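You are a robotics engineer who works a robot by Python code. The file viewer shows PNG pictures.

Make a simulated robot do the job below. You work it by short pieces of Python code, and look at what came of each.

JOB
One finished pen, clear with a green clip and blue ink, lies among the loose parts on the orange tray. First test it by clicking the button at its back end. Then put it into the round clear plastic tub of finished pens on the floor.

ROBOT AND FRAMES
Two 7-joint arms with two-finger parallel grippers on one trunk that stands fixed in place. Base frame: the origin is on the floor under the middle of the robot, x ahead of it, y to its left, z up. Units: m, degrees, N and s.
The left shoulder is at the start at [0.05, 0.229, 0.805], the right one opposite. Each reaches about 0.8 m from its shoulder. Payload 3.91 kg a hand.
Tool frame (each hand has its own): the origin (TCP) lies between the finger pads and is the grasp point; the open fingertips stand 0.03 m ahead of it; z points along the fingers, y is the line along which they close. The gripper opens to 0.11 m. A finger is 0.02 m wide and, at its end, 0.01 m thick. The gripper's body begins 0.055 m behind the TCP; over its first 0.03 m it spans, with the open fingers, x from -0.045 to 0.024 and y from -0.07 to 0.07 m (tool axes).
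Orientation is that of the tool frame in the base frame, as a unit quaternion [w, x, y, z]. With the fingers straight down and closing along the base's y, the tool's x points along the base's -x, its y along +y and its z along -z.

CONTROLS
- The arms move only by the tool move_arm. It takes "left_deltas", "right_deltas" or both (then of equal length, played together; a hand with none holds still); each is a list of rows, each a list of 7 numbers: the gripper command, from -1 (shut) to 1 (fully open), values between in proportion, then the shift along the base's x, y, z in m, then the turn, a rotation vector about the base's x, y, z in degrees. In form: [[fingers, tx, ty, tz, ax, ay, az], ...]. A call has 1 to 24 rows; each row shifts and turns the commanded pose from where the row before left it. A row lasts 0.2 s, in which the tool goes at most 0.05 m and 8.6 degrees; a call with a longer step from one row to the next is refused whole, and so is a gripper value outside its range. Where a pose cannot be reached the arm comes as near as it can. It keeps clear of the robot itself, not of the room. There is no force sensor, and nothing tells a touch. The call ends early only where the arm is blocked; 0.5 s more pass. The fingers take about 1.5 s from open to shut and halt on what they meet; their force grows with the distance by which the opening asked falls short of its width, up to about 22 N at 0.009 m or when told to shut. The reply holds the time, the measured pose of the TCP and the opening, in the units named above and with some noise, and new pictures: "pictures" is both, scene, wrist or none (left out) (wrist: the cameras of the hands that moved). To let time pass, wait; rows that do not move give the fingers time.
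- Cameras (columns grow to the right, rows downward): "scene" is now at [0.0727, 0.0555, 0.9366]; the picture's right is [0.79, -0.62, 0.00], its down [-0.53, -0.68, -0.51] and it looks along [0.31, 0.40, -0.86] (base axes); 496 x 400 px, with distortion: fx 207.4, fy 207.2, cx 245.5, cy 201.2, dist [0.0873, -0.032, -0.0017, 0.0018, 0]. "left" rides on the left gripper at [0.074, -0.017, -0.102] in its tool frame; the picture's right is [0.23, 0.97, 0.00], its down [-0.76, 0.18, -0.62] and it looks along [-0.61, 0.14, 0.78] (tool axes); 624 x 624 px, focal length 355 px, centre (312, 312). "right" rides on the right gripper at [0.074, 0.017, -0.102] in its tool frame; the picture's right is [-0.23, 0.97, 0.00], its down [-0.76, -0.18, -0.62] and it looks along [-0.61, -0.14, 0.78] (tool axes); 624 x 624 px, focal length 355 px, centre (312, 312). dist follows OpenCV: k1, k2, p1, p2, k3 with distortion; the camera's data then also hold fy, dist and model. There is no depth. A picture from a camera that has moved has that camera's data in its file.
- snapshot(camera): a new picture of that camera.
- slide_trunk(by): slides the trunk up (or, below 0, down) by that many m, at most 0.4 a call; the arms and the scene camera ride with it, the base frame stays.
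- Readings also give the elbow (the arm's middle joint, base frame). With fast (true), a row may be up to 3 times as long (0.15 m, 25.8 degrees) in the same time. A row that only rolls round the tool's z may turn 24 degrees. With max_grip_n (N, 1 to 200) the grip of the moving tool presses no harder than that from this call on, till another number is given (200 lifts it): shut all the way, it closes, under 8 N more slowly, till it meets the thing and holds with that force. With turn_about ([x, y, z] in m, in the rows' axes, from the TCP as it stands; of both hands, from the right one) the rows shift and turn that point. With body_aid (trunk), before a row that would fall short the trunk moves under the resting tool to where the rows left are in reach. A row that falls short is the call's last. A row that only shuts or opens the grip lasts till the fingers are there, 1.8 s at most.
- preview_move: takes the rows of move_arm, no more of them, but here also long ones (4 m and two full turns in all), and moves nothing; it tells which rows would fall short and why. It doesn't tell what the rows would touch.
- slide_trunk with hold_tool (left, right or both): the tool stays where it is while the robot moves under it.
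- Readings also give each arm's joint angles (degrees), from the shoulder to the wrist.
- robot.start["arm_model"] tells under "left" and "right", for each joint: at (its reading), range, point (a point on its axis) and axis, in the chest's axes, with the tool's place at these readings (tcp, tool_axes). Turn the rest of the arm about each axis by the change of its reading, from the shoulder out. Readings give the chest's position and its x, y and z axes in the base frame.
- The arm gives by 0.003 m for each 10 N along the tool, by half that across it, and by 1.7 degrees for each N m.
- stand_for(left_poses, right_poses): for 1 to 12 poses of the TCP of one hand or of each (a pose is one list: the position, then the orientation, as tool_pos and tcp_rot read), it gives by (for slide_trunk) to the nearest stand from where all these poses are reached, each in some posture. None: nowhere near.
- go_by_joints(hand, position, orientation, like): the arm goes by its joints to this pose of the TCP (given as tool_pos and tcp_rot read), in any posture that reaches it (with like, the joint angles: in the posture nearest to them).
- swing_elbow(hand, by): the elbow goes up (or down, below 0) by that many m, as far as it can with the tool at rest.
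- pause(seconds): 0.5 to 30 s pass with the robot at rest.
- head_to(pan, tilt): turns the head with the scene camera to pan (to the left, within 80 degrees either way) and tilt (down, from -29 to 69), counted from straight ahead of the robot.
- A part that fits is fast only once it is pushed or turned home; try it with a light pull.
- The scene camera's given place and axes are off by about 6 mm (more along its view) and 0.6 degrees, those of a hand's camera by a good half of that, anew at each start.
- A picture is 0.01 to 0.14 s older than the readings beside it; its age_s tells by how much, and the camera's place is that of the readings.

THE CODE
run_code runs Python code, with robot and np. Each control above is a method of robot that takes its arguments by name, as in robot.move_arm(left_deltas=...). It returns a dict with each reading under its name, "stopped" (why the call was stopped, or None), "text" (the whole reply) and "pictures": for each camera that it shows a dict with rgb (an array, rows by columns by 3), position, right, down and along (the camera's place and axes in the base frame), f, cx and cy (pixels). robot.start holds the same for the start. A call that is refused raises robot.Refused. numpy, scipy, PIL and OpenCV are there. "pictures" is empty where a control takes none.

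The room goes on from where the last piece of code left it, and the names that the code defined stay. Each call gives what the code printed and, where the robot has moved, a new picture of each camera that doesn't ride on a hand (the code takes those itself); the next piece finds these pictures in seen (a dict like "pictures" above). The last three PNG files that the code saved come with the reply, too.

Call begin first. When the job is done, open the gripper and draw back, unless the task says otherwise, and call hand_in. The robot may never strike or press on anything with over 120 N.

Request:
begin()

```text
The code runs in /workdir/runs/start0.
time: 0.0
left_tool_pos: [0.3154, 0.447, 0.5458]
left_tcp_rot: [0.001, -0.001, 1.0, 0.0]
left_opening: 0.1098
left_joint angles: [6.7, 103.5, -30.1, 117.7, 91.8, -63.5, 22.9]
left_elbow: [0.0571, 0.5358, 0.8689]
right_tool_pos: [0.4761, 0.0689, 0.5694]
right_tcp_rot: [0.0, 0.001, 1.0, 0.0]
right_opening: 0.11
right_joint angles: [69.2, -3.1, -68.5, 70.3, -117.8, 102.8, -113.7]
right_elbow: [0.3415, -0.1936, 0.7004]
trunk travel left (down, up): [-0.025, 0.478]
chest position: [0.0002, -0.0003, 0.8052]
chest axes: [[1.0, 0.0004, 0.0], [-0.0004, 1.0, 0.0], [0.0, 0.0, 1.0]]
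head pan, tilt: [51.9, 59.3]
at 0 s; pictures: scene
```

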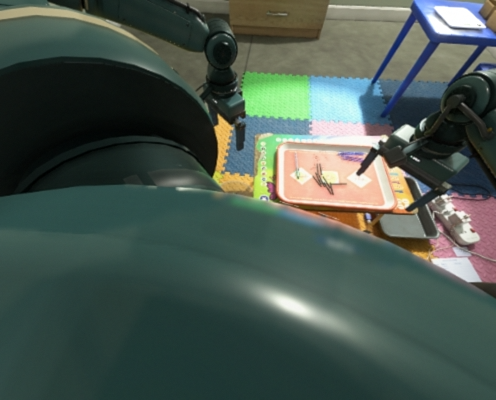

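```python
from PIL import Image
import cv2
print(robot.start.keys())
print(robot.start['arm_model'])
def save(p,name,scale=1):
    im=Image.fromarray(np.asarray(p['rgb']).astype(np.uint8))
    if scale!=1: im=im.resize((int(im.width*scale),int(im.height*scale)),Image.LANCZOS)
    im.save(name)
r=robot.snapshot(camera='left'); print(r['text']); pl=r['pictures']['left']; save(pl,'l.png',1.5)
r=robot.snapshot(camera='right'); pr=r['pictures']['right']; save(pr,'r.png',1.5)
r=robot.snapshot(camera='scene'); ps=r['pictures']['scene']; save(ps,'s.png',2.5)
print({k:v for k,v in pl.items() if k!='rgb'})
print({k:v for k,v in ps.items() if k!='rgb'})
```

```text
dict_keys(['stopped', 'text', 'time', 'left_tool_pos', 'left_tcp_rot', 'left_opening', 'left_joint angles', 'left_elbow', 'right_tool_pos', 'right_tcp_rot', 'right_opening', 'right_joint angles', 'right_elbow', 'trunk travel left (down, up)', 'chest position', 'chest axes', 'head pan, tilt', 'pictures', 'arm_model'])
{'left': {'at': [6.7, 103.52, -30.06, 117.68, 91.78, -63.46, 22.91], 'range': [[-66.0, 170.0], [-23.0, 147.0], [-147.0, 147.0], [2.0, 144.0], [-164.0, 164.0], [-115.0, 115.0], [-172.0, 172.0]], 'point': [[0.05, 0.1646, 0.0], [0.05, 0.229, 0.0], [0.0475, 0.3194, 0.0216], [0.0599, 0.5328, 0.0643], [0.147, 0.5176, 0.022], [0.3152, 0.4466, -0.0692], [0.3151, 0.4466, -0.1242]], 'axis': [[0.0, -1.0, 0.0], [0.9932, 0.0, 0.1167], [0.0273, -0.9723, -0.2321], [-0.3993, 0.2023, -0.8942], [-0.8242, 0.3481, 0.4468], [-0.389, -0.9212, 0.0], [0.0, 0.0, 1.0]], 'slides': [False, False, False, False, False, False, False], 'tcp': [0.3151, 0.4466, -0.2592], 'tool_axes': [[-1.0, -0.0002, 0.0], [-0.0002, 1.0, 0.0], [0.0, 0.0, -1.0]]}, 'right': {'at': [69.17, -3.12, -68.45, 70.34, -117.84, 102.77, -113.69], 'range': [[-66.0, 170.0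], [-23.0, 147.0], [-147.0, 147.0], [2.0, 144.0], [-164.0, 164.0], [-115.0, 115.0], [-172.0, 172.0]], 'point': [[0.05, -0.1646, 0.0], [0.05, -0.229, 0.0], [0.1368, -0.2239, -0.033], [0.341, -0.1935, -0.1028], [0.3957, -0.113, -0.0908], [0.4757, 0.0691, -0.0457], [0.4757, 0.0691, -0.1007]], 'axis': [[0.0, -1.0, 0.0], [-0.3556, 0.0, -0.9346], [0.9333, 0.0545, -0.3551], [0.3494, -0.3667, 0.8622], [0.3924, 0.8929, 0.2207], [-0.9156, 0.4022, 0.0004], [-0.0005, -0.0001, -1.0]], 'slides': [False, False, False, False, False, False, False], 'tcp': [0.4756, 0.0691, -0.2357], 'tool_axes': [[-1.0, 0.0004, 0.0005], [0.0004, 1.0, -0.0001], [-0.0005, -0.0001, -1.0]]}}
taken
{'position': array([0.2406, 0.4306, 0.6468]), 'right': array([-2.282e-01,  9.736e-01, -6.000e-04]), 'down': array([0.7612, 0.1788, 0.6234]), 'along': array([ 0.6071,  0.1418, -0.7819]), 'f': 354.8, 'cx': 312.0, 'cy': 312.0, 'age_s': 0.02}
{'position': array([0.0727, 0.0555, 0.9366]), 'right': array([ 0.7873, -0.6166,  0.    ]), 'down': array([-0.5304, -0.6772, -0.51  ]), 'along': array([ 0.3145,  0.4015, -0.8602]), 'f': 207.4, 'cx': 245.5, 'cy': 201.2, 'fy': 207.2, 'dist': array([ 0.0873, -0.032 , -0.0017,  0.0018,  0.    ]), 'model': 'radial', 'age_s': 0.023}
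at 0 s; pictures: l.png, r.png, s.png
```

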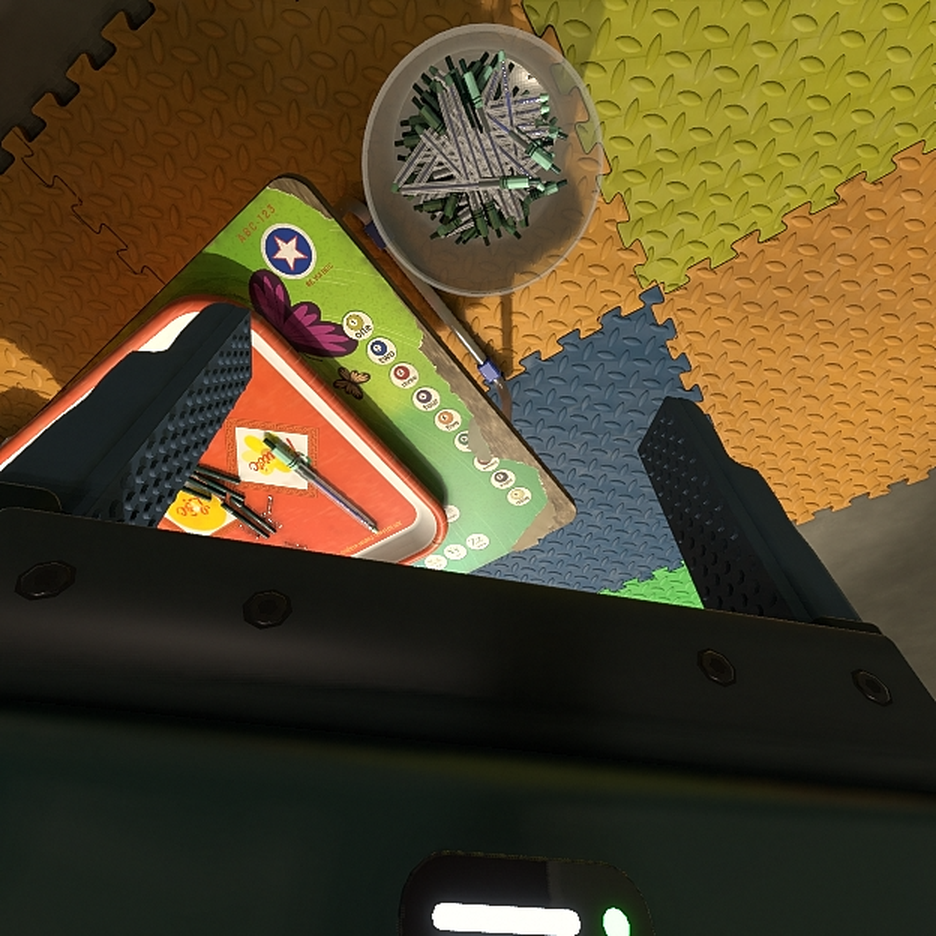

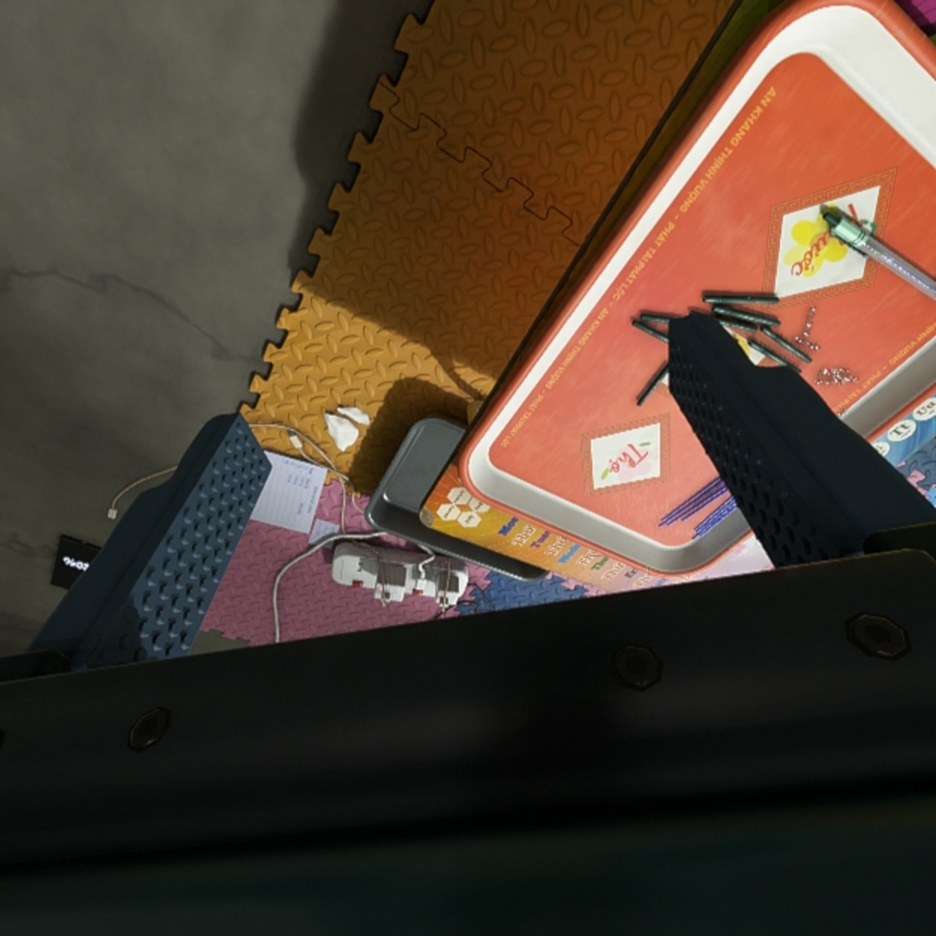

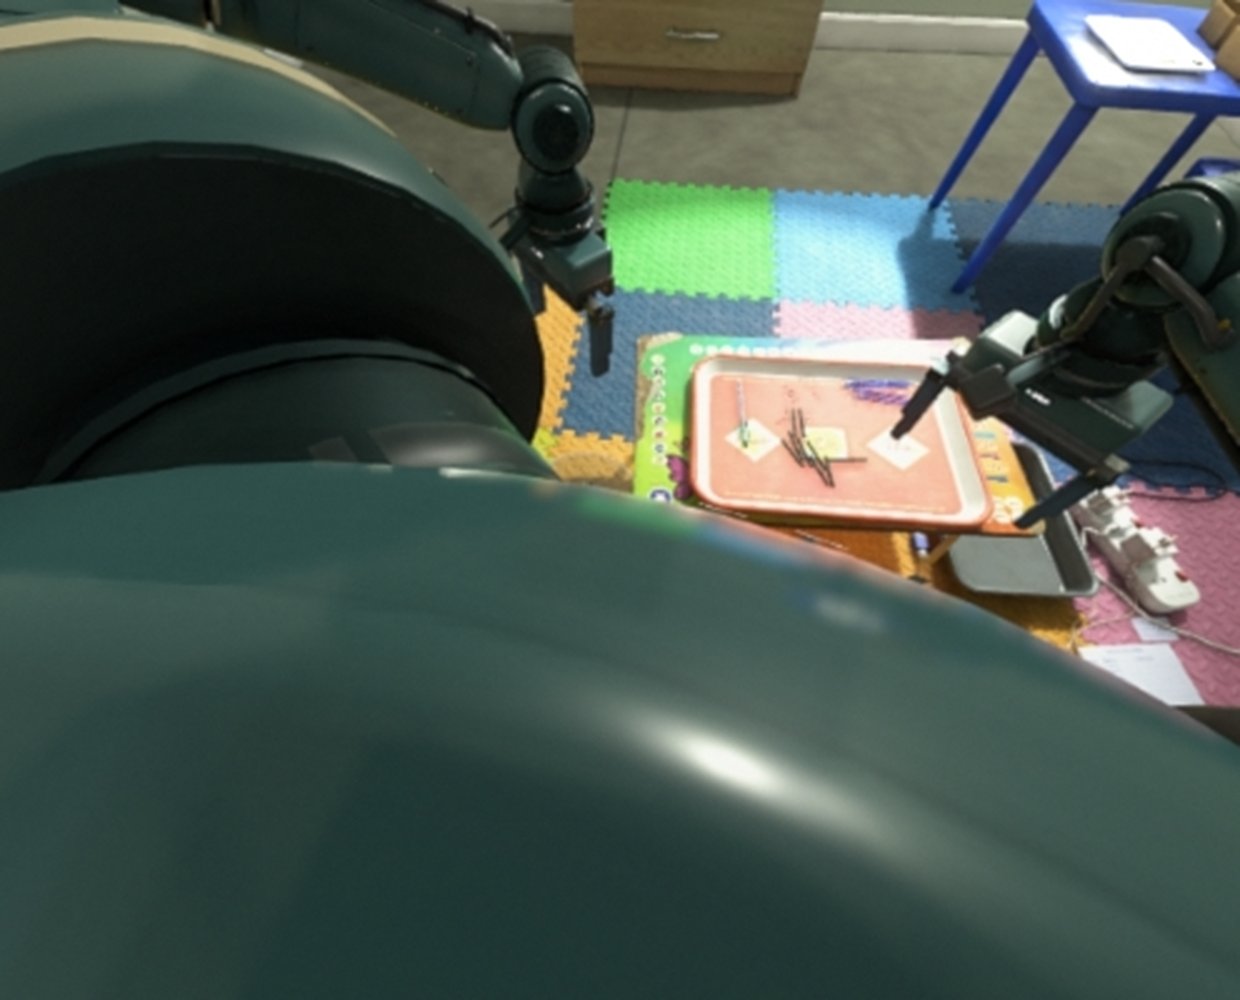

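```python
from scipy.spatial.transform import Rotation as Rot
def ray(p,u,v):
    if 'dist' in p and p['dist'] is not None:
        K=np.array([[p['f'],0,p['cx']],[0,p.get('fy',p['f']),p['cy']],[0,0,1]])
        x,y=cv2.undistortPoints(np.array([[[u,v]]],float),K,np.array(p['dist']))[0,0]
    else:
        x=(u-p['cx'])/p['f']; y=(v-p['cy'])/p['f']
    d=np.array(p['along'])+x*np.array(p['right'])+y*np.array(p['down'])
    return np.array(p['position']),d/np.linalg.norm(d)
def tri(rs):
    A=np.zeros((3,3));b=np.zeros(3)
    for o,d in rs:
        M=np.eye(3)-np.outer(d,d);A+=M;b+=M@o
    X=np.linalg.solve(A,b)
    return X,[round(float(np.linalg.norm(np.cross(X-o,d))),4) for o,d in rs]
def onz(p,u,v,z):
    o,d=ray(p,u,v); return o+d*(z-o[2])/d[2]
def proj(p,X):
    v=np.array(X)-p['position']
    x=v@p['right']/(v@p['along']);y=v@p['down']/(v@p['along'])
    if 'dist' in p:
        k1,k2,p1,p2,k3=p['dist'];r2=x*x+y*y;f=1+k1*r2+k2*r2*r2
        x,y=x*f+2*p1*x*y+p2*(r2+2*x*x),y*f+p1*(r2+2*y*y)+2*p2*x*y
    return np.array([p['cx']+p['f']*x,p['cy']+p.get('fy',p['f'])*y])
def crop(p,name,u0,v0,u1,v1,s=4):
    im=Image.fromarray(np.asarray(p['rgb']).astype(np.uint8)).crop((u0,v0,u1,v1))
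    im.resize((int(im.width*s),int(im.height*s)),Image.BICUBIC).save(name)
np.set_printoptions(precision=4,suppress=True)
print('button',tri([ray(pl,265/1.5,436/1.5),ray(pr,824/1.5,208/1.5),ray(ps,746/2.5,447/2.5)]))
print('tip',tri([ray(pl,378/1.5,530/1.5),ray(ps,741/2.5,378/2.5)]))
for z in (0.0,0.05,0.1,0.15):
    print(z,onz(pl,484/1.5,160/1.5,z),onz(pl,363/1.5,160/1.5,z),onz(pl,606/1.5,160/1.5,z),onz(pl,484/1.5,24/1.5,z),onz(pl,484/1.5,296/1.5,z))
crop(pl,'a.png',130,260,290,380,6)
crop(pr,'b.png',500,100,624,220,7)
```

```text
button (array([0.5484, 0.3172, 0.2592]), [0.0009, 0.0051, 0.0058])
tip (array([0.6442, 0.4304, 0.2625]), [0.004, 0.004])
0.0 [0.331  0.4689 0.    ] [0.3604 0.3436 0.    ] [0.3014 0.5952 0.    ] [0.2233 0.4415 0.    ] [0.4736 0.5051 0.    ]
0.05 [0.324  0.4659 0.05  ] [0.3511 0.3503 0.05  ] [0.2967 0.5824 0.05  ] [0.2246 0.4406 0.05  ] [0.4556 0.4993 0.05  ]
0.1 [0.317  0.4629 0.1   ] [0.3419 0.357  0.1   ] [0.292  0.5697 0.1   ] [0.226  0.4398 0.1   ] [0.4376 0.4936 0.1   ]
0.15 [0.31 0.46 0.15] [0.3326 0.3637 0.15  ] [0.2873 0.557  0.15  ] [0.2273 0.439  0.15  ] [0.4196 0.4878 0.15  ]
at 0 s; pictures: a.png, b.png
```

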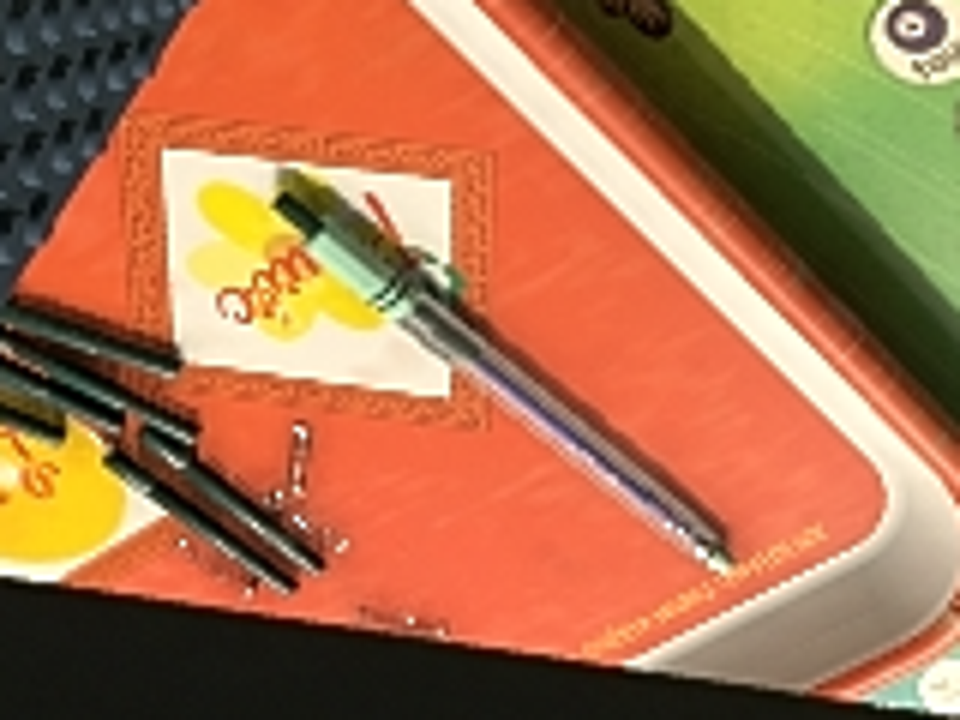

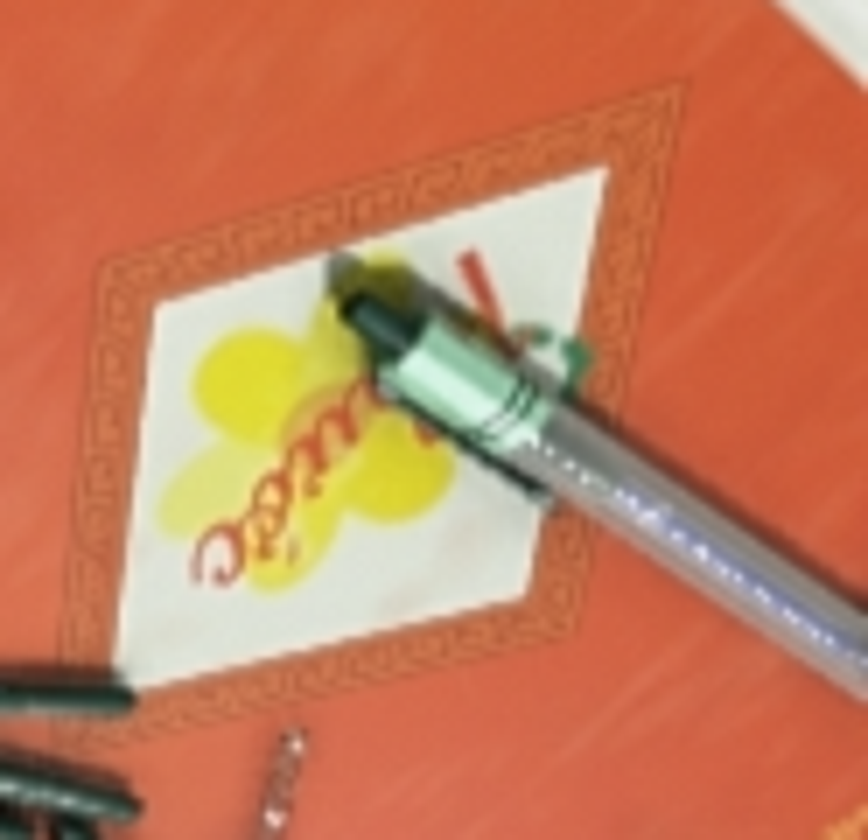

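```python
def q2R(q): return Rot.from_quat([q[1],q[2],q[3],q[0]])
def R2q(R):
    q=R.as_quat(); return [float(q[3]),float(q[0]),float(q[1]),float(q[2])]
def frame(z,x):
    z=np.array(z,float);z/=np.linalg.norm(z);x=np.array(x,float);x-=z*(x@z);x/=np.linalg.norm(x)
    return Rot.from_matrix(np.c_[x,np.cross(z,x),z])
S=robot.start
r=robot.head_to(pan=15,tilt=45); S=r; save(r['pictures']['scene'],'s1.png',2); ps1=r['pictures']['scene']
r=robot.head_to(pan=30,tilt=50); S=r; save(r['pictures']['scene'],'s2.png',2); ps2=r['pictures']['scene']
print(r['text'])
a=np.array([0.647,0.763,0]);Z=np.array([0,0,1.])
for gp in ([0.58,0.355,0.262],[0.595,0.372,0.262]):
  for th in (0,10,20,25,30,35,40,45):
    t=np.radians(th); z=np.sin(t)*a-np.cos(t)*Z
    R=frame(z,-a); P=np.array(gp)-0.022*z
    o=robot.stand_for(left_poses=[list(P)+R2q(R)])
    print(gp,th,o['text'][:200])
```

```text
time: 2.6
left_tool_pos: [0.3155, 0.4469, 0.5458]
left_tcp_rot: [0.001, -0.001, 1.0, 0.0]
left_opening: 0.1098
left_joint angles: [6.7, 103.5, -30.1, 117.7, 91.8, -63.5, 22.9]
left_elbow: [0.0571, 0.5358, 0.8689]
right_tool_pos: [0.4761, 0.0689, 0.5694]
right_tcp_rot: [0.0, 0.001, 1.0, 0.0]
right_opening: 0.11
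right_joint angles: [69.2, -3.2, -68.5, 70.3, -117.8, 102.8, -113.7]
right_elbow: [0.344, -0.1918, 0.7032]
trunk travel left (down, up): [-0.025, 0.478]
chest position: [0.0002, -0.0003, 0.8052]
chest axes: [[1.0, 0.0, 0.0], [0.0, 1.0, 0.0], [0.0, 0.0, 1.0]]
head pan, tilt: [30.0, 50.1]
[0.58, 0.355, 0.262] 0 by: None
[0.58, 0.355, 0.262] 10 by: None
[0.58, 0.355, 0.262] 20 by: None
[0.58, 0.355, 0.262] 25 by: None
[0.58, 0.355, 0.262] 30 by: None
[0.58, 0.355, 0.262] 35 by: None
[0.58, 0.355, 0.262] 40 by: None
[0.58, 0.355, 0.262] 45 by: None
[0.595, 0.372, 0.262] 0 by: None
[0.595, 0.372, 0.262] 10 by: None
[0.595, 0.372, 0.262] 20 by: None
[0.595, 0.372, 0.262] 25 by: None
[0.595, 0.372, 0.262] 30 by: None
[0.595, 0.372, 0.262] 35 by: None
[0.595, 0.372, 0.262] 40 by: None
[0.595, 0.372, 0.262] 45 by: None
at 3 s; pictures: scene, s1.png, s2.png
```

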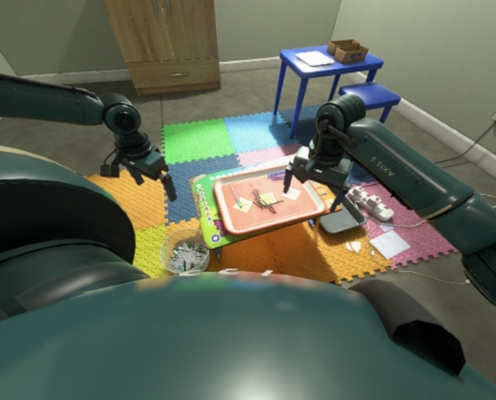

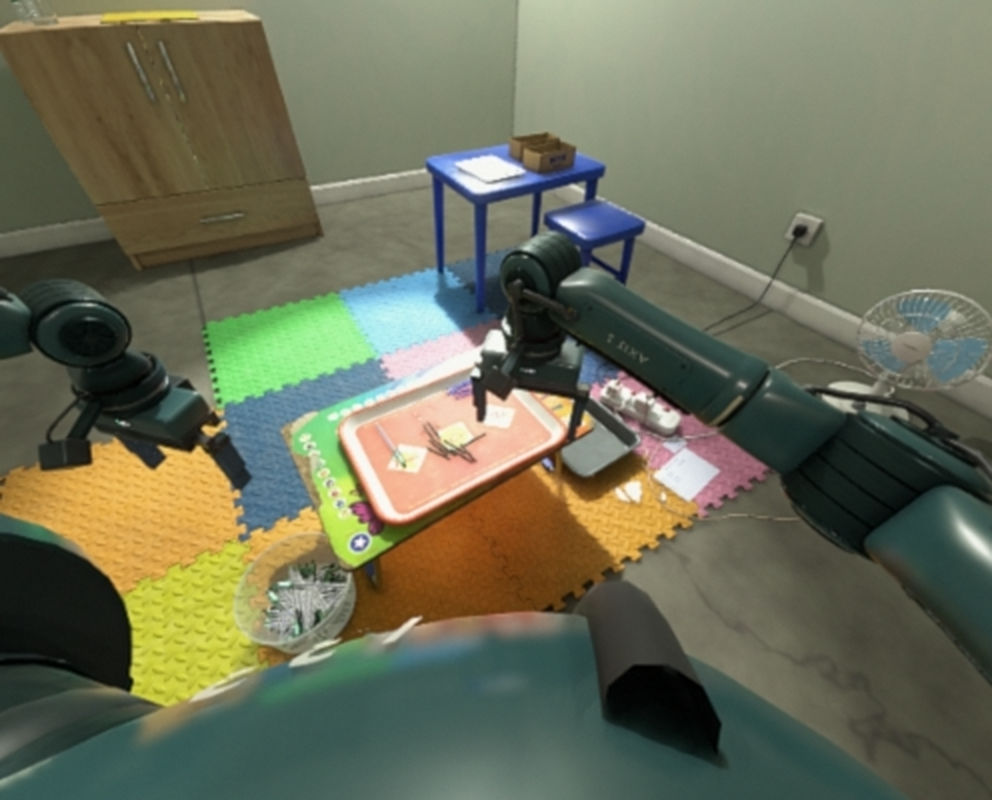

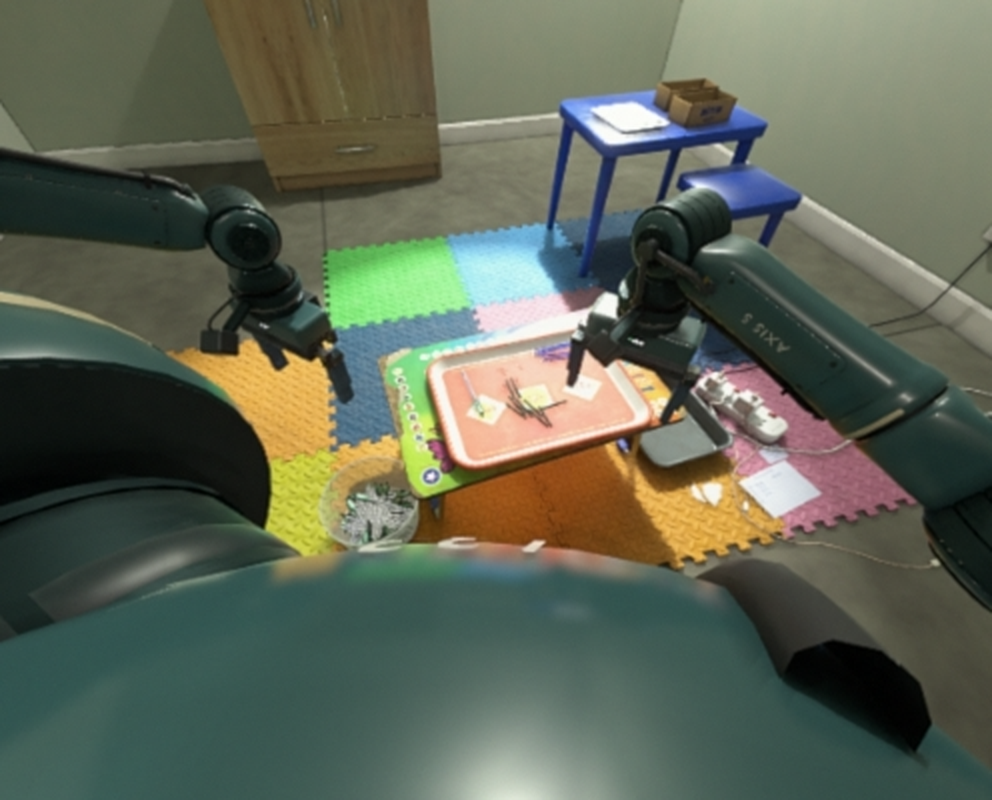

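```python
from scipy.optimize import least_squares
AM=robot.start['arm_model']
def fk(hand,q,cz=0.8052,full=False):
    m=AM[hand];R=np.eye(3);t=np.zeros(3);pts=[]
    for i in range(7):
        ax=np.array(m['axis'][i]);ax=ax/np.linalg.norm(ax);p=np.array(m['point'][i])
        pts.append(R@p+t+[0,0,cz])
        Ri=Rot.from_rotvec(ax*np.radians(q[i]-m['at'][i])).as_matrix()
        t=t+R@(p-Ri@p);R=R@Ri
    P=R@np.array(m['tcp'])+t+[0,0,cz]; Rt=R@np.array(m['tool_axes']).T
    return (P,Rot.from_matrix(Rt),pts) if full else (P,Rot.from_matrix(Rt))
def ik(hand,P,R,cz=0.8052,q0=None,n=6,marg=2):
    m=AM[hand];lo=np.array(m['range'])[:,0]+marg;hi=np.array(m['range'])[:,1]-marg
    best=None;rng=np.random.default_rng(0)
    for k in range(n):
        s=np.clip(q0 if (q0 is not None and k==0) else rng.uniform(lo,hi),lo+1e-3,hi-1e-3)
        def f(q):
            p,r=fk(hand,q,cz);return np.r_[p-P,0.3*(r*R.inv()).as_rotvec()]
        o=least_squares(f,s,bounds=(lo,hi),max_nfev=60,x_scale=50)
        e=np.linalg.norm(o.fun)
        if best is None or e<best[0]: best=(e,o.x)
        if e<1e-4: break
    return best
for h in ('left','right'):
    p=np.array(AM[h]['point']); print(np.linalg.norm(p[3]-p[1]),np.linalg.norm(p[5]-p[3]))
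    for e in (2,10,20,30,40,50):
        q=list(AM[h]['at']);q[3]=e;_,_,pts=fk(h,q,full=True);print(e,np.linalg.norm(pts[5]-pts[1]))
def cur(hand,S_=None):
    s=S_ or S
    return np.array(s[hand+'_tool_pos']),q2R(s[hand+'_tcp_rot'])
def rows_to(P0,R0,P1,R1,g,step=0.04,ang=7.5,n=None):
    d=np.array(P1)-P0;rv=np.degrees((R1*R0.inv()).as_rotvec())
    if n is None: n=int(max(1,np.ceil(np.linalg.norm(d)/step),np.ceil(np.linalg.norm(rv)/ang)))
    return [[float(g)]+list(map(float,d/n))+list(map(float,rv/n)) for _ in range(n)]
gp=np.array([0.58,0.355,0.262])
for th in (20,30,40):
    t=np.radians(th); z=np.sin(t)*a-np.cos(t)*Z
    R=frame(z,-a); P=gp-0.022*z
    print(th,ik('left',P,R,0.7802,AM['left']['at'],n=2))
    o=robot.preview_move(left_deltas=rows_to(*cur('left'),P,R,1)); print(o['text'])
```

```text
0.31068784977851976 0.3007171095897272
2 0.6107033552108608
10 0.611258446662439
20 0.6077666946386324
30 0.5996507334675539
40 0.5869723827454669
50 0.5698282199020983
0.31065912186832695 0.30060482364725954
2 0.6105563549720416
10 0.6111202589683528
20 0.607640483059947
30 0.599537480011356
40 0.5868729716118232
50 0.5697434313415997
20 (np.float64(1.5280965414586717e-08), array([ 40.6534,  21.0323, -40.1408,  42.3919,  22.1755, -62.6956,
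        65.6125]))
every row is in reach
30 (np.float64(4.271293343892633e-11), array([ 38.036 ,  22.9644, -47.5983,  48.951 ,  13.2807, -61.009 ,
        78.7011]))
every row is in reach
40 (np.float64(1.655336002940448e-08), array([ 35.292 ,  22.0227, -49.9106,  51.0381,  -0.3185, -60.5969,
        89.2302]))
every row is in reach
at 3 s; pictures: scene
```

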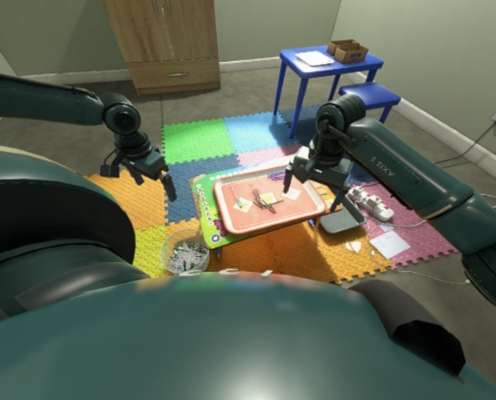

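```python
r=robot.slide_trunk(by=-0.02); S=r; print(r['text'])
G={'left':1.0,'right':1.0}
def goto(hand,P,R,g=None,step=0.04,ang=7.5,n=None,pictures='wrist',check=True,**kw):
    global S
    if g is None: g=G[hand]
    G[hand]=g
    rows=rows_to(*cur(hand),P,R,g,step,ang,n)
    for i in range(0,len(rows),24):
        ch=rows[i:i+24]
        if check:
            o=robot.preview_move(**{hand+'_deltas':ch})
            if 'every row is in reach' not in o['text']:
                print('PREVIEW',o['text']); return None
        r=robot.move_arm(**{hand+'_deltas':ch},pictures=pictures,**kw); S=r
        if r['stopped']: print('STOPPED',r['stopped']); break
    p,rr=cur(hand)
    print(hand,'at',p,'err',p-P,'ang',round(np.degrees((rr*R.inv()).magnitude()),2),'open',S[hand+'_opening'],'q',S[hand+'_joint angles'],'t',S['time'])
    return r
for th in (0,5,10,15,20):
    t=np.radians(th); z=np.sin(t)*a-np.cos(t)*Z
    R=frame(z,-a); P=gp-0.022*z
    print(th,robot.preview_move(left_deltas=rows_to(*cur('left'),P,R,1))['text'][:300])
t=np.radians(15); z=np.sin(t)*a-np.cos(t)*Z
R=frame(z,-a)
r=goto('left',np.array([0.54,0.31,0.42]),R)
p1=r['pictures']['left']; save(p1,'l.png',1.5)
```

```text
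time: 3.6
left_tool_pos: [0.3163, 0.4461, 0.5259]
left_tcp_rot: [0.001, -0.001, 1.0, 0.0]
left_opening: 0.1098
left_joint angles: [6.9, 103.3, -30.3, 117.6, 91.5, -63.6, 23.0]
left_elbow: [0.0599, 0.5326, 0.8478]
right_tool_pos: [0.4757, 0.0694, 0.5492]
right_tcp_rot: [0.0, 0.001, 1.0, 0.0]
right_opening: 0.11
right_joint angles: [69.1, -3.2, -68.5, 70.3, -117.9, 102.7, -113.7]
right_elbow: [0.3414, -0.1904, 0.6797]
trunk travel left (down, up): [-0.005, 0.498]
chest position: [0.0014, -0.0, 0.7864]
chest axes: [[1.0, 0.0, 0.0], [0.0, 1.0, 0.0], [0.0, 0.0, 1.0]]
head pan, tilt: [30.0, 50.1]
0 left hand would fall short: row 10 (row 10: the arm is stretched; short by 0.018 m and 2.0 degrees; no clear posture reaches the last pose from here; it does with the tool turned by [2.0, -30.0, 0.0] degrees about the base axes; with body_aid the robot looks for a place from which the rows are in re
5 left hand would fall short: row 10 (row 10: the arm is stretched; short by 0.003 m and 0.0 degrees; no clear posture reaches the last pose from here; it does with the tool turned by [2.0, -30.0, -2.0] degrees about the base axes; with body_aid the robot looks for a place from which the rows are in r
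10 every row is in reach
15 every row is in reach
20 every row is in reach
left at [0.5391 0.3086 0.4194] err [-0.0009 -0.0014 -0.0006] ang 0.36 open 0.1098 q [37.9, 32.0, -37.3, 79.6, 30.9, -92.2, 72.8] t 5.7
at 6 s; pictures: scene, l.png
```

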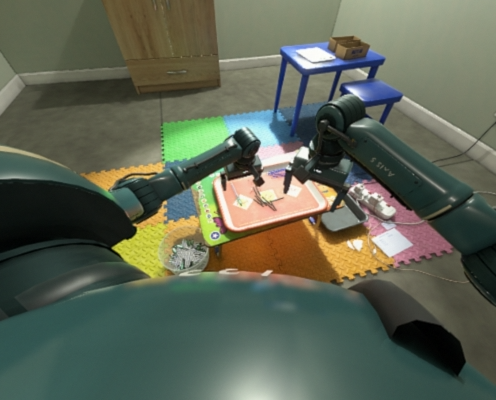

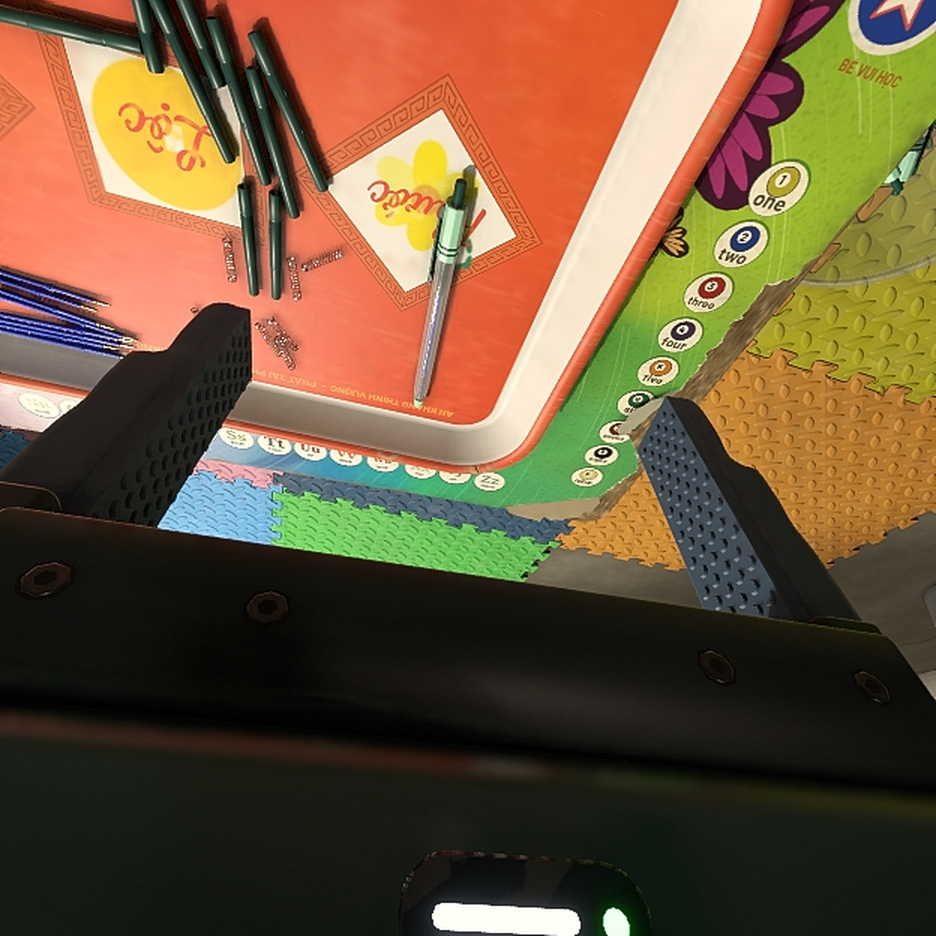

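```python
Rg=R
b=np.cross(Z,a)
r=goto('left',np.array([0.56,0.335,0.36])+0.04*b,R); p2=r['pictures']['left']; save(p2,'l2.png',1.5)
r=goto('left',np.array([0.56,0.335,0.36])-0.04*b,R); p3=r['pictures']['left']; save(p3,'l3.png',1.5)
r=goto('left',np.array([0.57,0.345,0.345]),R); p4=r['pictures']['left']; save(p4,'l4.png',1.5)
```

```text
left at [0.5274 0.3643 0.3595] err [-0.0021  0.0034 -0.0005] ang 0.48 open 0.1098 q [33.2, 34.6, -35.8, 71.4, 31.3, -80.6, 67.5] t 6.6
left at [0.5941 0.3051 0.3603] err [ 0.0036 -0.004   0.0003] ang 0.24 open 0.1098 q [45.5, 20.6, -39.4, 50.9, 26.4, -77.3, 65.8] t 7.6
left at [0.5668 0.3473 0.3456] err [-0.0032  0.0023  0.0006] ang 0.36 open 0.1098 q [40.3, 27.7, -39.2, 57.4, 29.7, -75.7, 65.0] t 8.4
at 8 s; pictures: scene, l2.png, l3.png, l4.png
```

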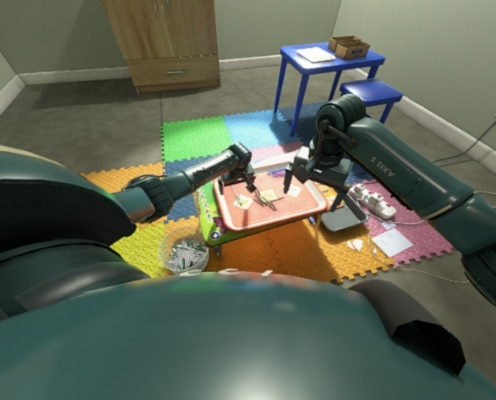

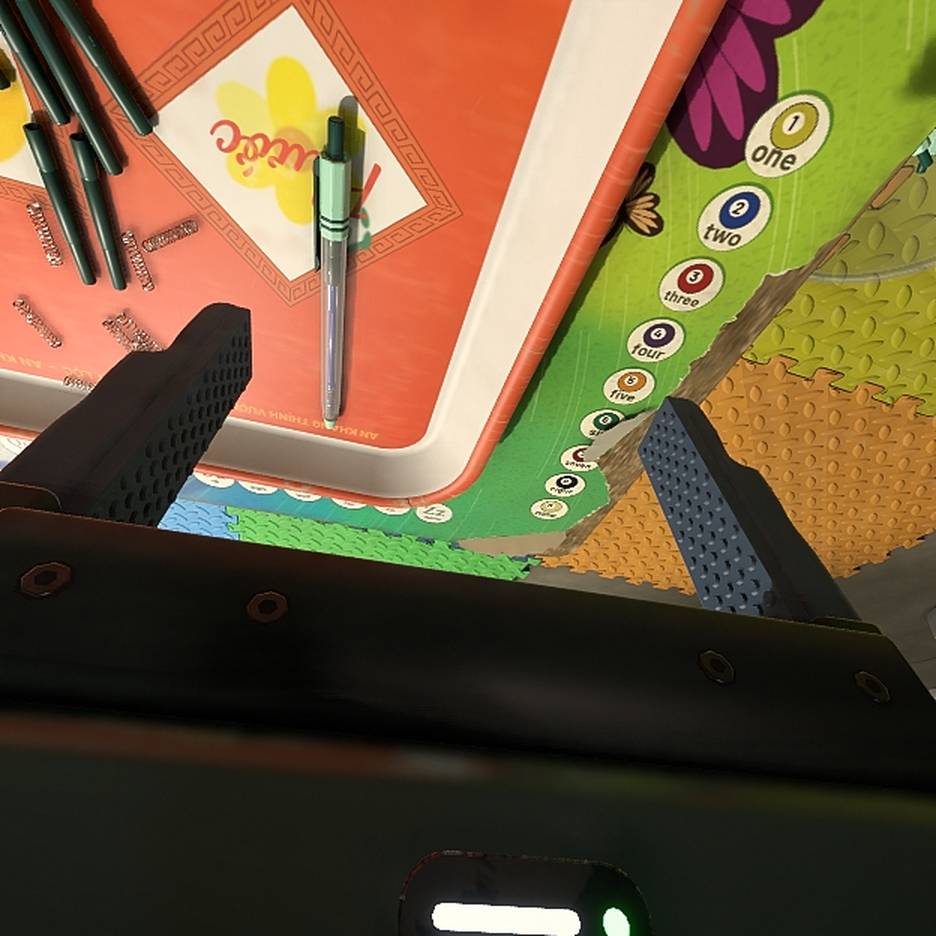

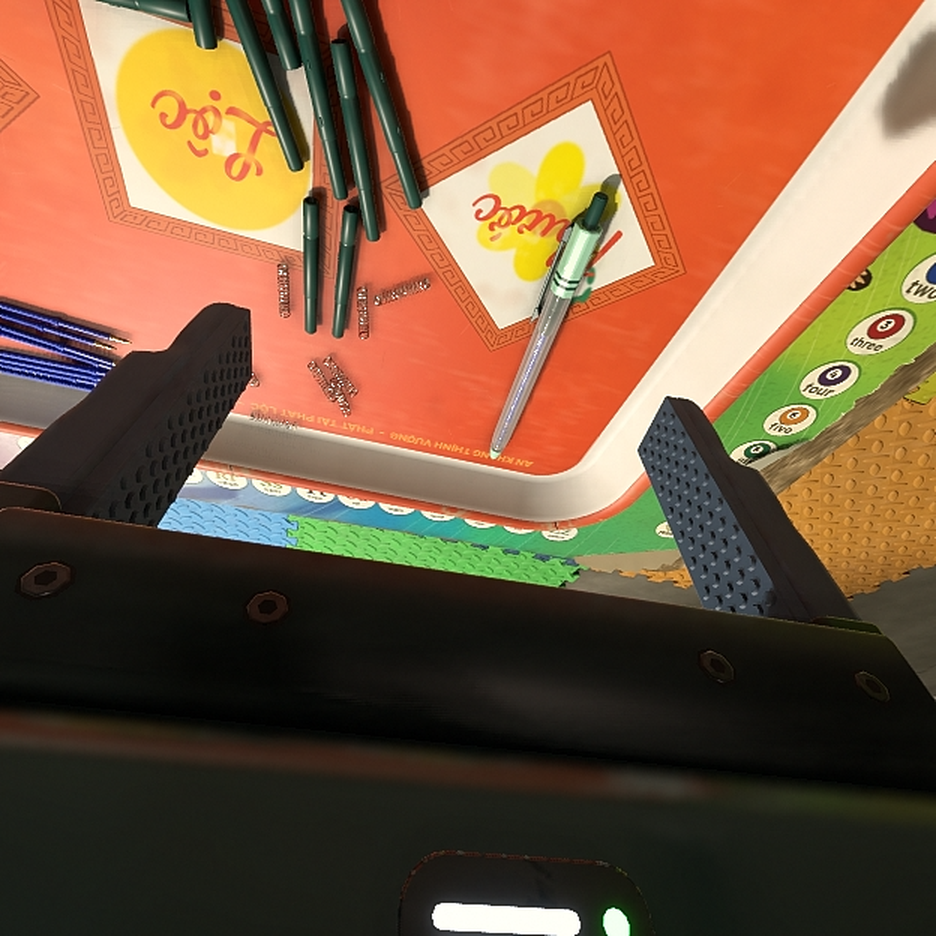

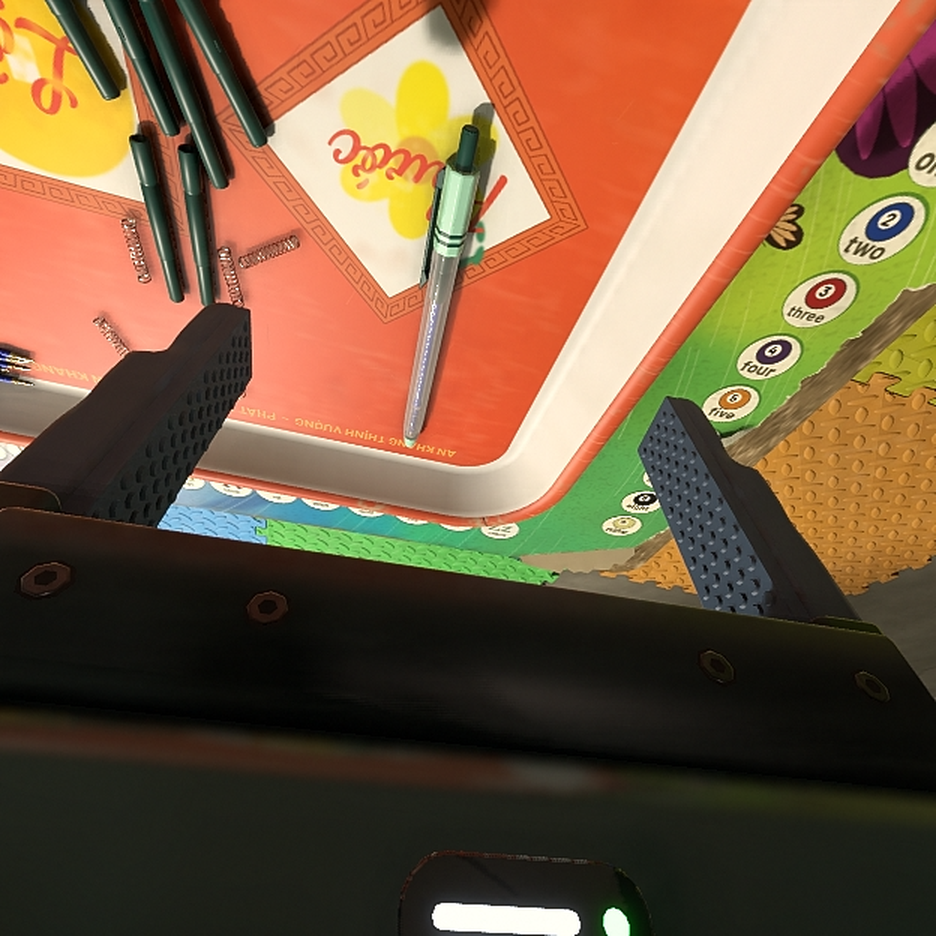

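```python
def T(*obs): return tri([ray(p,(u+0.5)/1.5-0.5+0.5,(v+0.5)/1.5-0.5+0.5) for p,u,v in obs])
print('btn',T((p1,461,180),(p2,336,119),(p3,602,195),(p4,471,128)))
print('tip',T((p1,418,407),(p2,330,429),(p3,494,458),(p4,408,447)))
print('band',T((p1,448,252),(p2,334,226),(p3,565,285),(p4,449,241)))
print('c top',T((p1,442,108),(p2,293,4),(p3,591,100),(p4,440,5)))
print('c right',T((p1,516,236),(p2,427,206),(p3,655,264),(p4,551,217)))
print('c bot',T((p1,407,294),(p2,292,283),(p3,500,330),(p4,389,298)))
r=robot.pause(seconds=1); print(r['left_tool_pos'],r['left_tcp_rot']); S=r
r=robot.snapshot(camera='left'); p5=r['pictures']['left']
print(p5['position'],p4['position'])
crop(p5,'a.png',250,60,350,320,4)
```

```text
btn (array([0.5546, 0.3146, 0.2566]), [0.0001, 0.0001, 0.0007, 0.0007])
tip (array([0.6478, 0.4273, 0.2598]), [0.0006, 0.0006, 0.0011, 0.0011])
band (array([0.5768, 0.3417, 0.2572]), [0.0004, 0.0001, 0.0006, 0.0007])
c top (array([0.5496, 0.2879, 0.2515]), [0.0003, 0.0001, 0.0006, 0.0009])
c right (array([0.5445, 0.3519, 0.2512]), [0.0001, 0.0006, 0.001, 0.0005])
c bot (array([0.6109, 0.3551, 0.2518]), [0.0009, 0.0003, 0.0011, 0.001])
[0.5668, 0.3474, 0.3456] [0.121, -0.416, 0.899, 0.057]
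[0.5169 0.2624 0.4245] [0.5169 0.2625 0.4245]
at 9 s; pictures: scene, a.png
```

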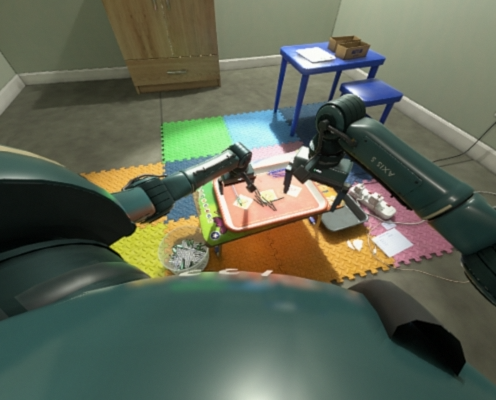

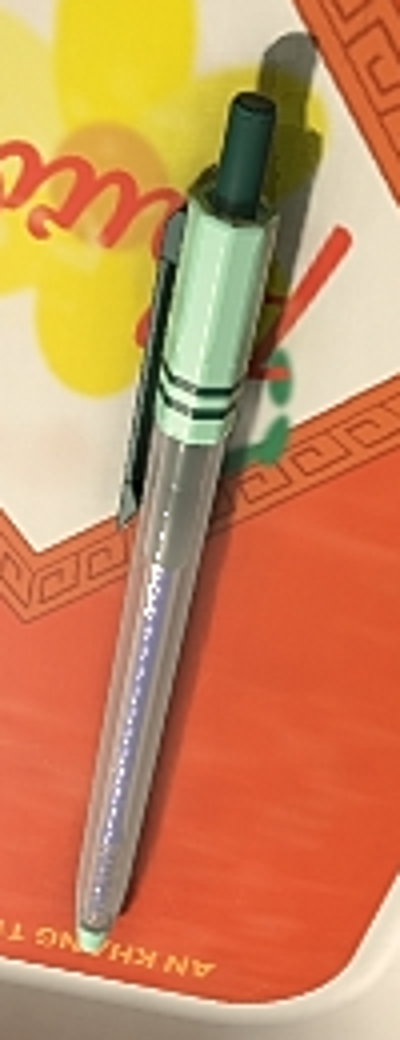

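```python
views=[p1,p2,p3,p4]
C=np.array([0.56,0.335,0.385])
for yaw,tilt,roll in ((-35,15,0),(-35,5,-15),(0,30,0),(25,20,15),(0,15,-20)):
    aa=Rot.from_rotvec(Z*np.radians(yaw)).apply(a)
    t=np.radians(tilt); z=np.sin(t)*aa-np.cos(t)*Z
    Rv=Rot.from_rotvec(aa*np.radians(roll))*frame(z,-aa)
    r=goto('left',C,Rv)
    if r is None: continue
    S=robot.pause(seconds=0.5)
    views.append(robot.snapshot(camera='left')['pictures']['left'])
W=np.hstack([np.asarray(v['rgb'])[:400] for v in views[4:7]]); Image.fromarray(W).save('a.png')
W=np.hstack([np.asarray(v['rgb'])[:400] for v in views[7:]]); Image.fromarray(W).save('b.png')
```

```text
left at [0.5627 0.3338 0.386 ] err [ 0.0027 -0.0012  0.001 ] ang 0.6 open 0.1098 q [39.3, 35.7, -40.7, 70.2, 41.3, -75.5, 33.1] t 10.7
left at [0.5587 0.3358 0.3847] err [-0.0013  0.0008 -0.0003] ang 0.32 open 0.1098 q [40.2, 35.0, -33.4, 60.3, 58.8, -76.8, 19.8] t 12.3
left at [0.5606 0.3351 0.3848] err [ 0.0006  0.0001 -0.0002] ang 0.6 open 0.1098 q [36.1, 31.0, -42.3, 74.8, 15.7, -81.0, 77.8] t 14.5
left at [0.559  0.3354 0.3838] err [-0.001   0.0004 -0.0012] ang 0.46 open 0.1098 q [51.4, 16.3, -38.9, 41.4, 17.6, -96.3, 83.4] t 16.5
left at [0.5601 0.3354 0.3879] err [0.0001 0.0004 0.0029] ang 0.25 open 0.1098 q [27.5, 35.0, -26.7, 78.3, 36.2, -67.5, 67.3] t 18.6
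at 19 s; pictures: scene, a.png, b.png
```

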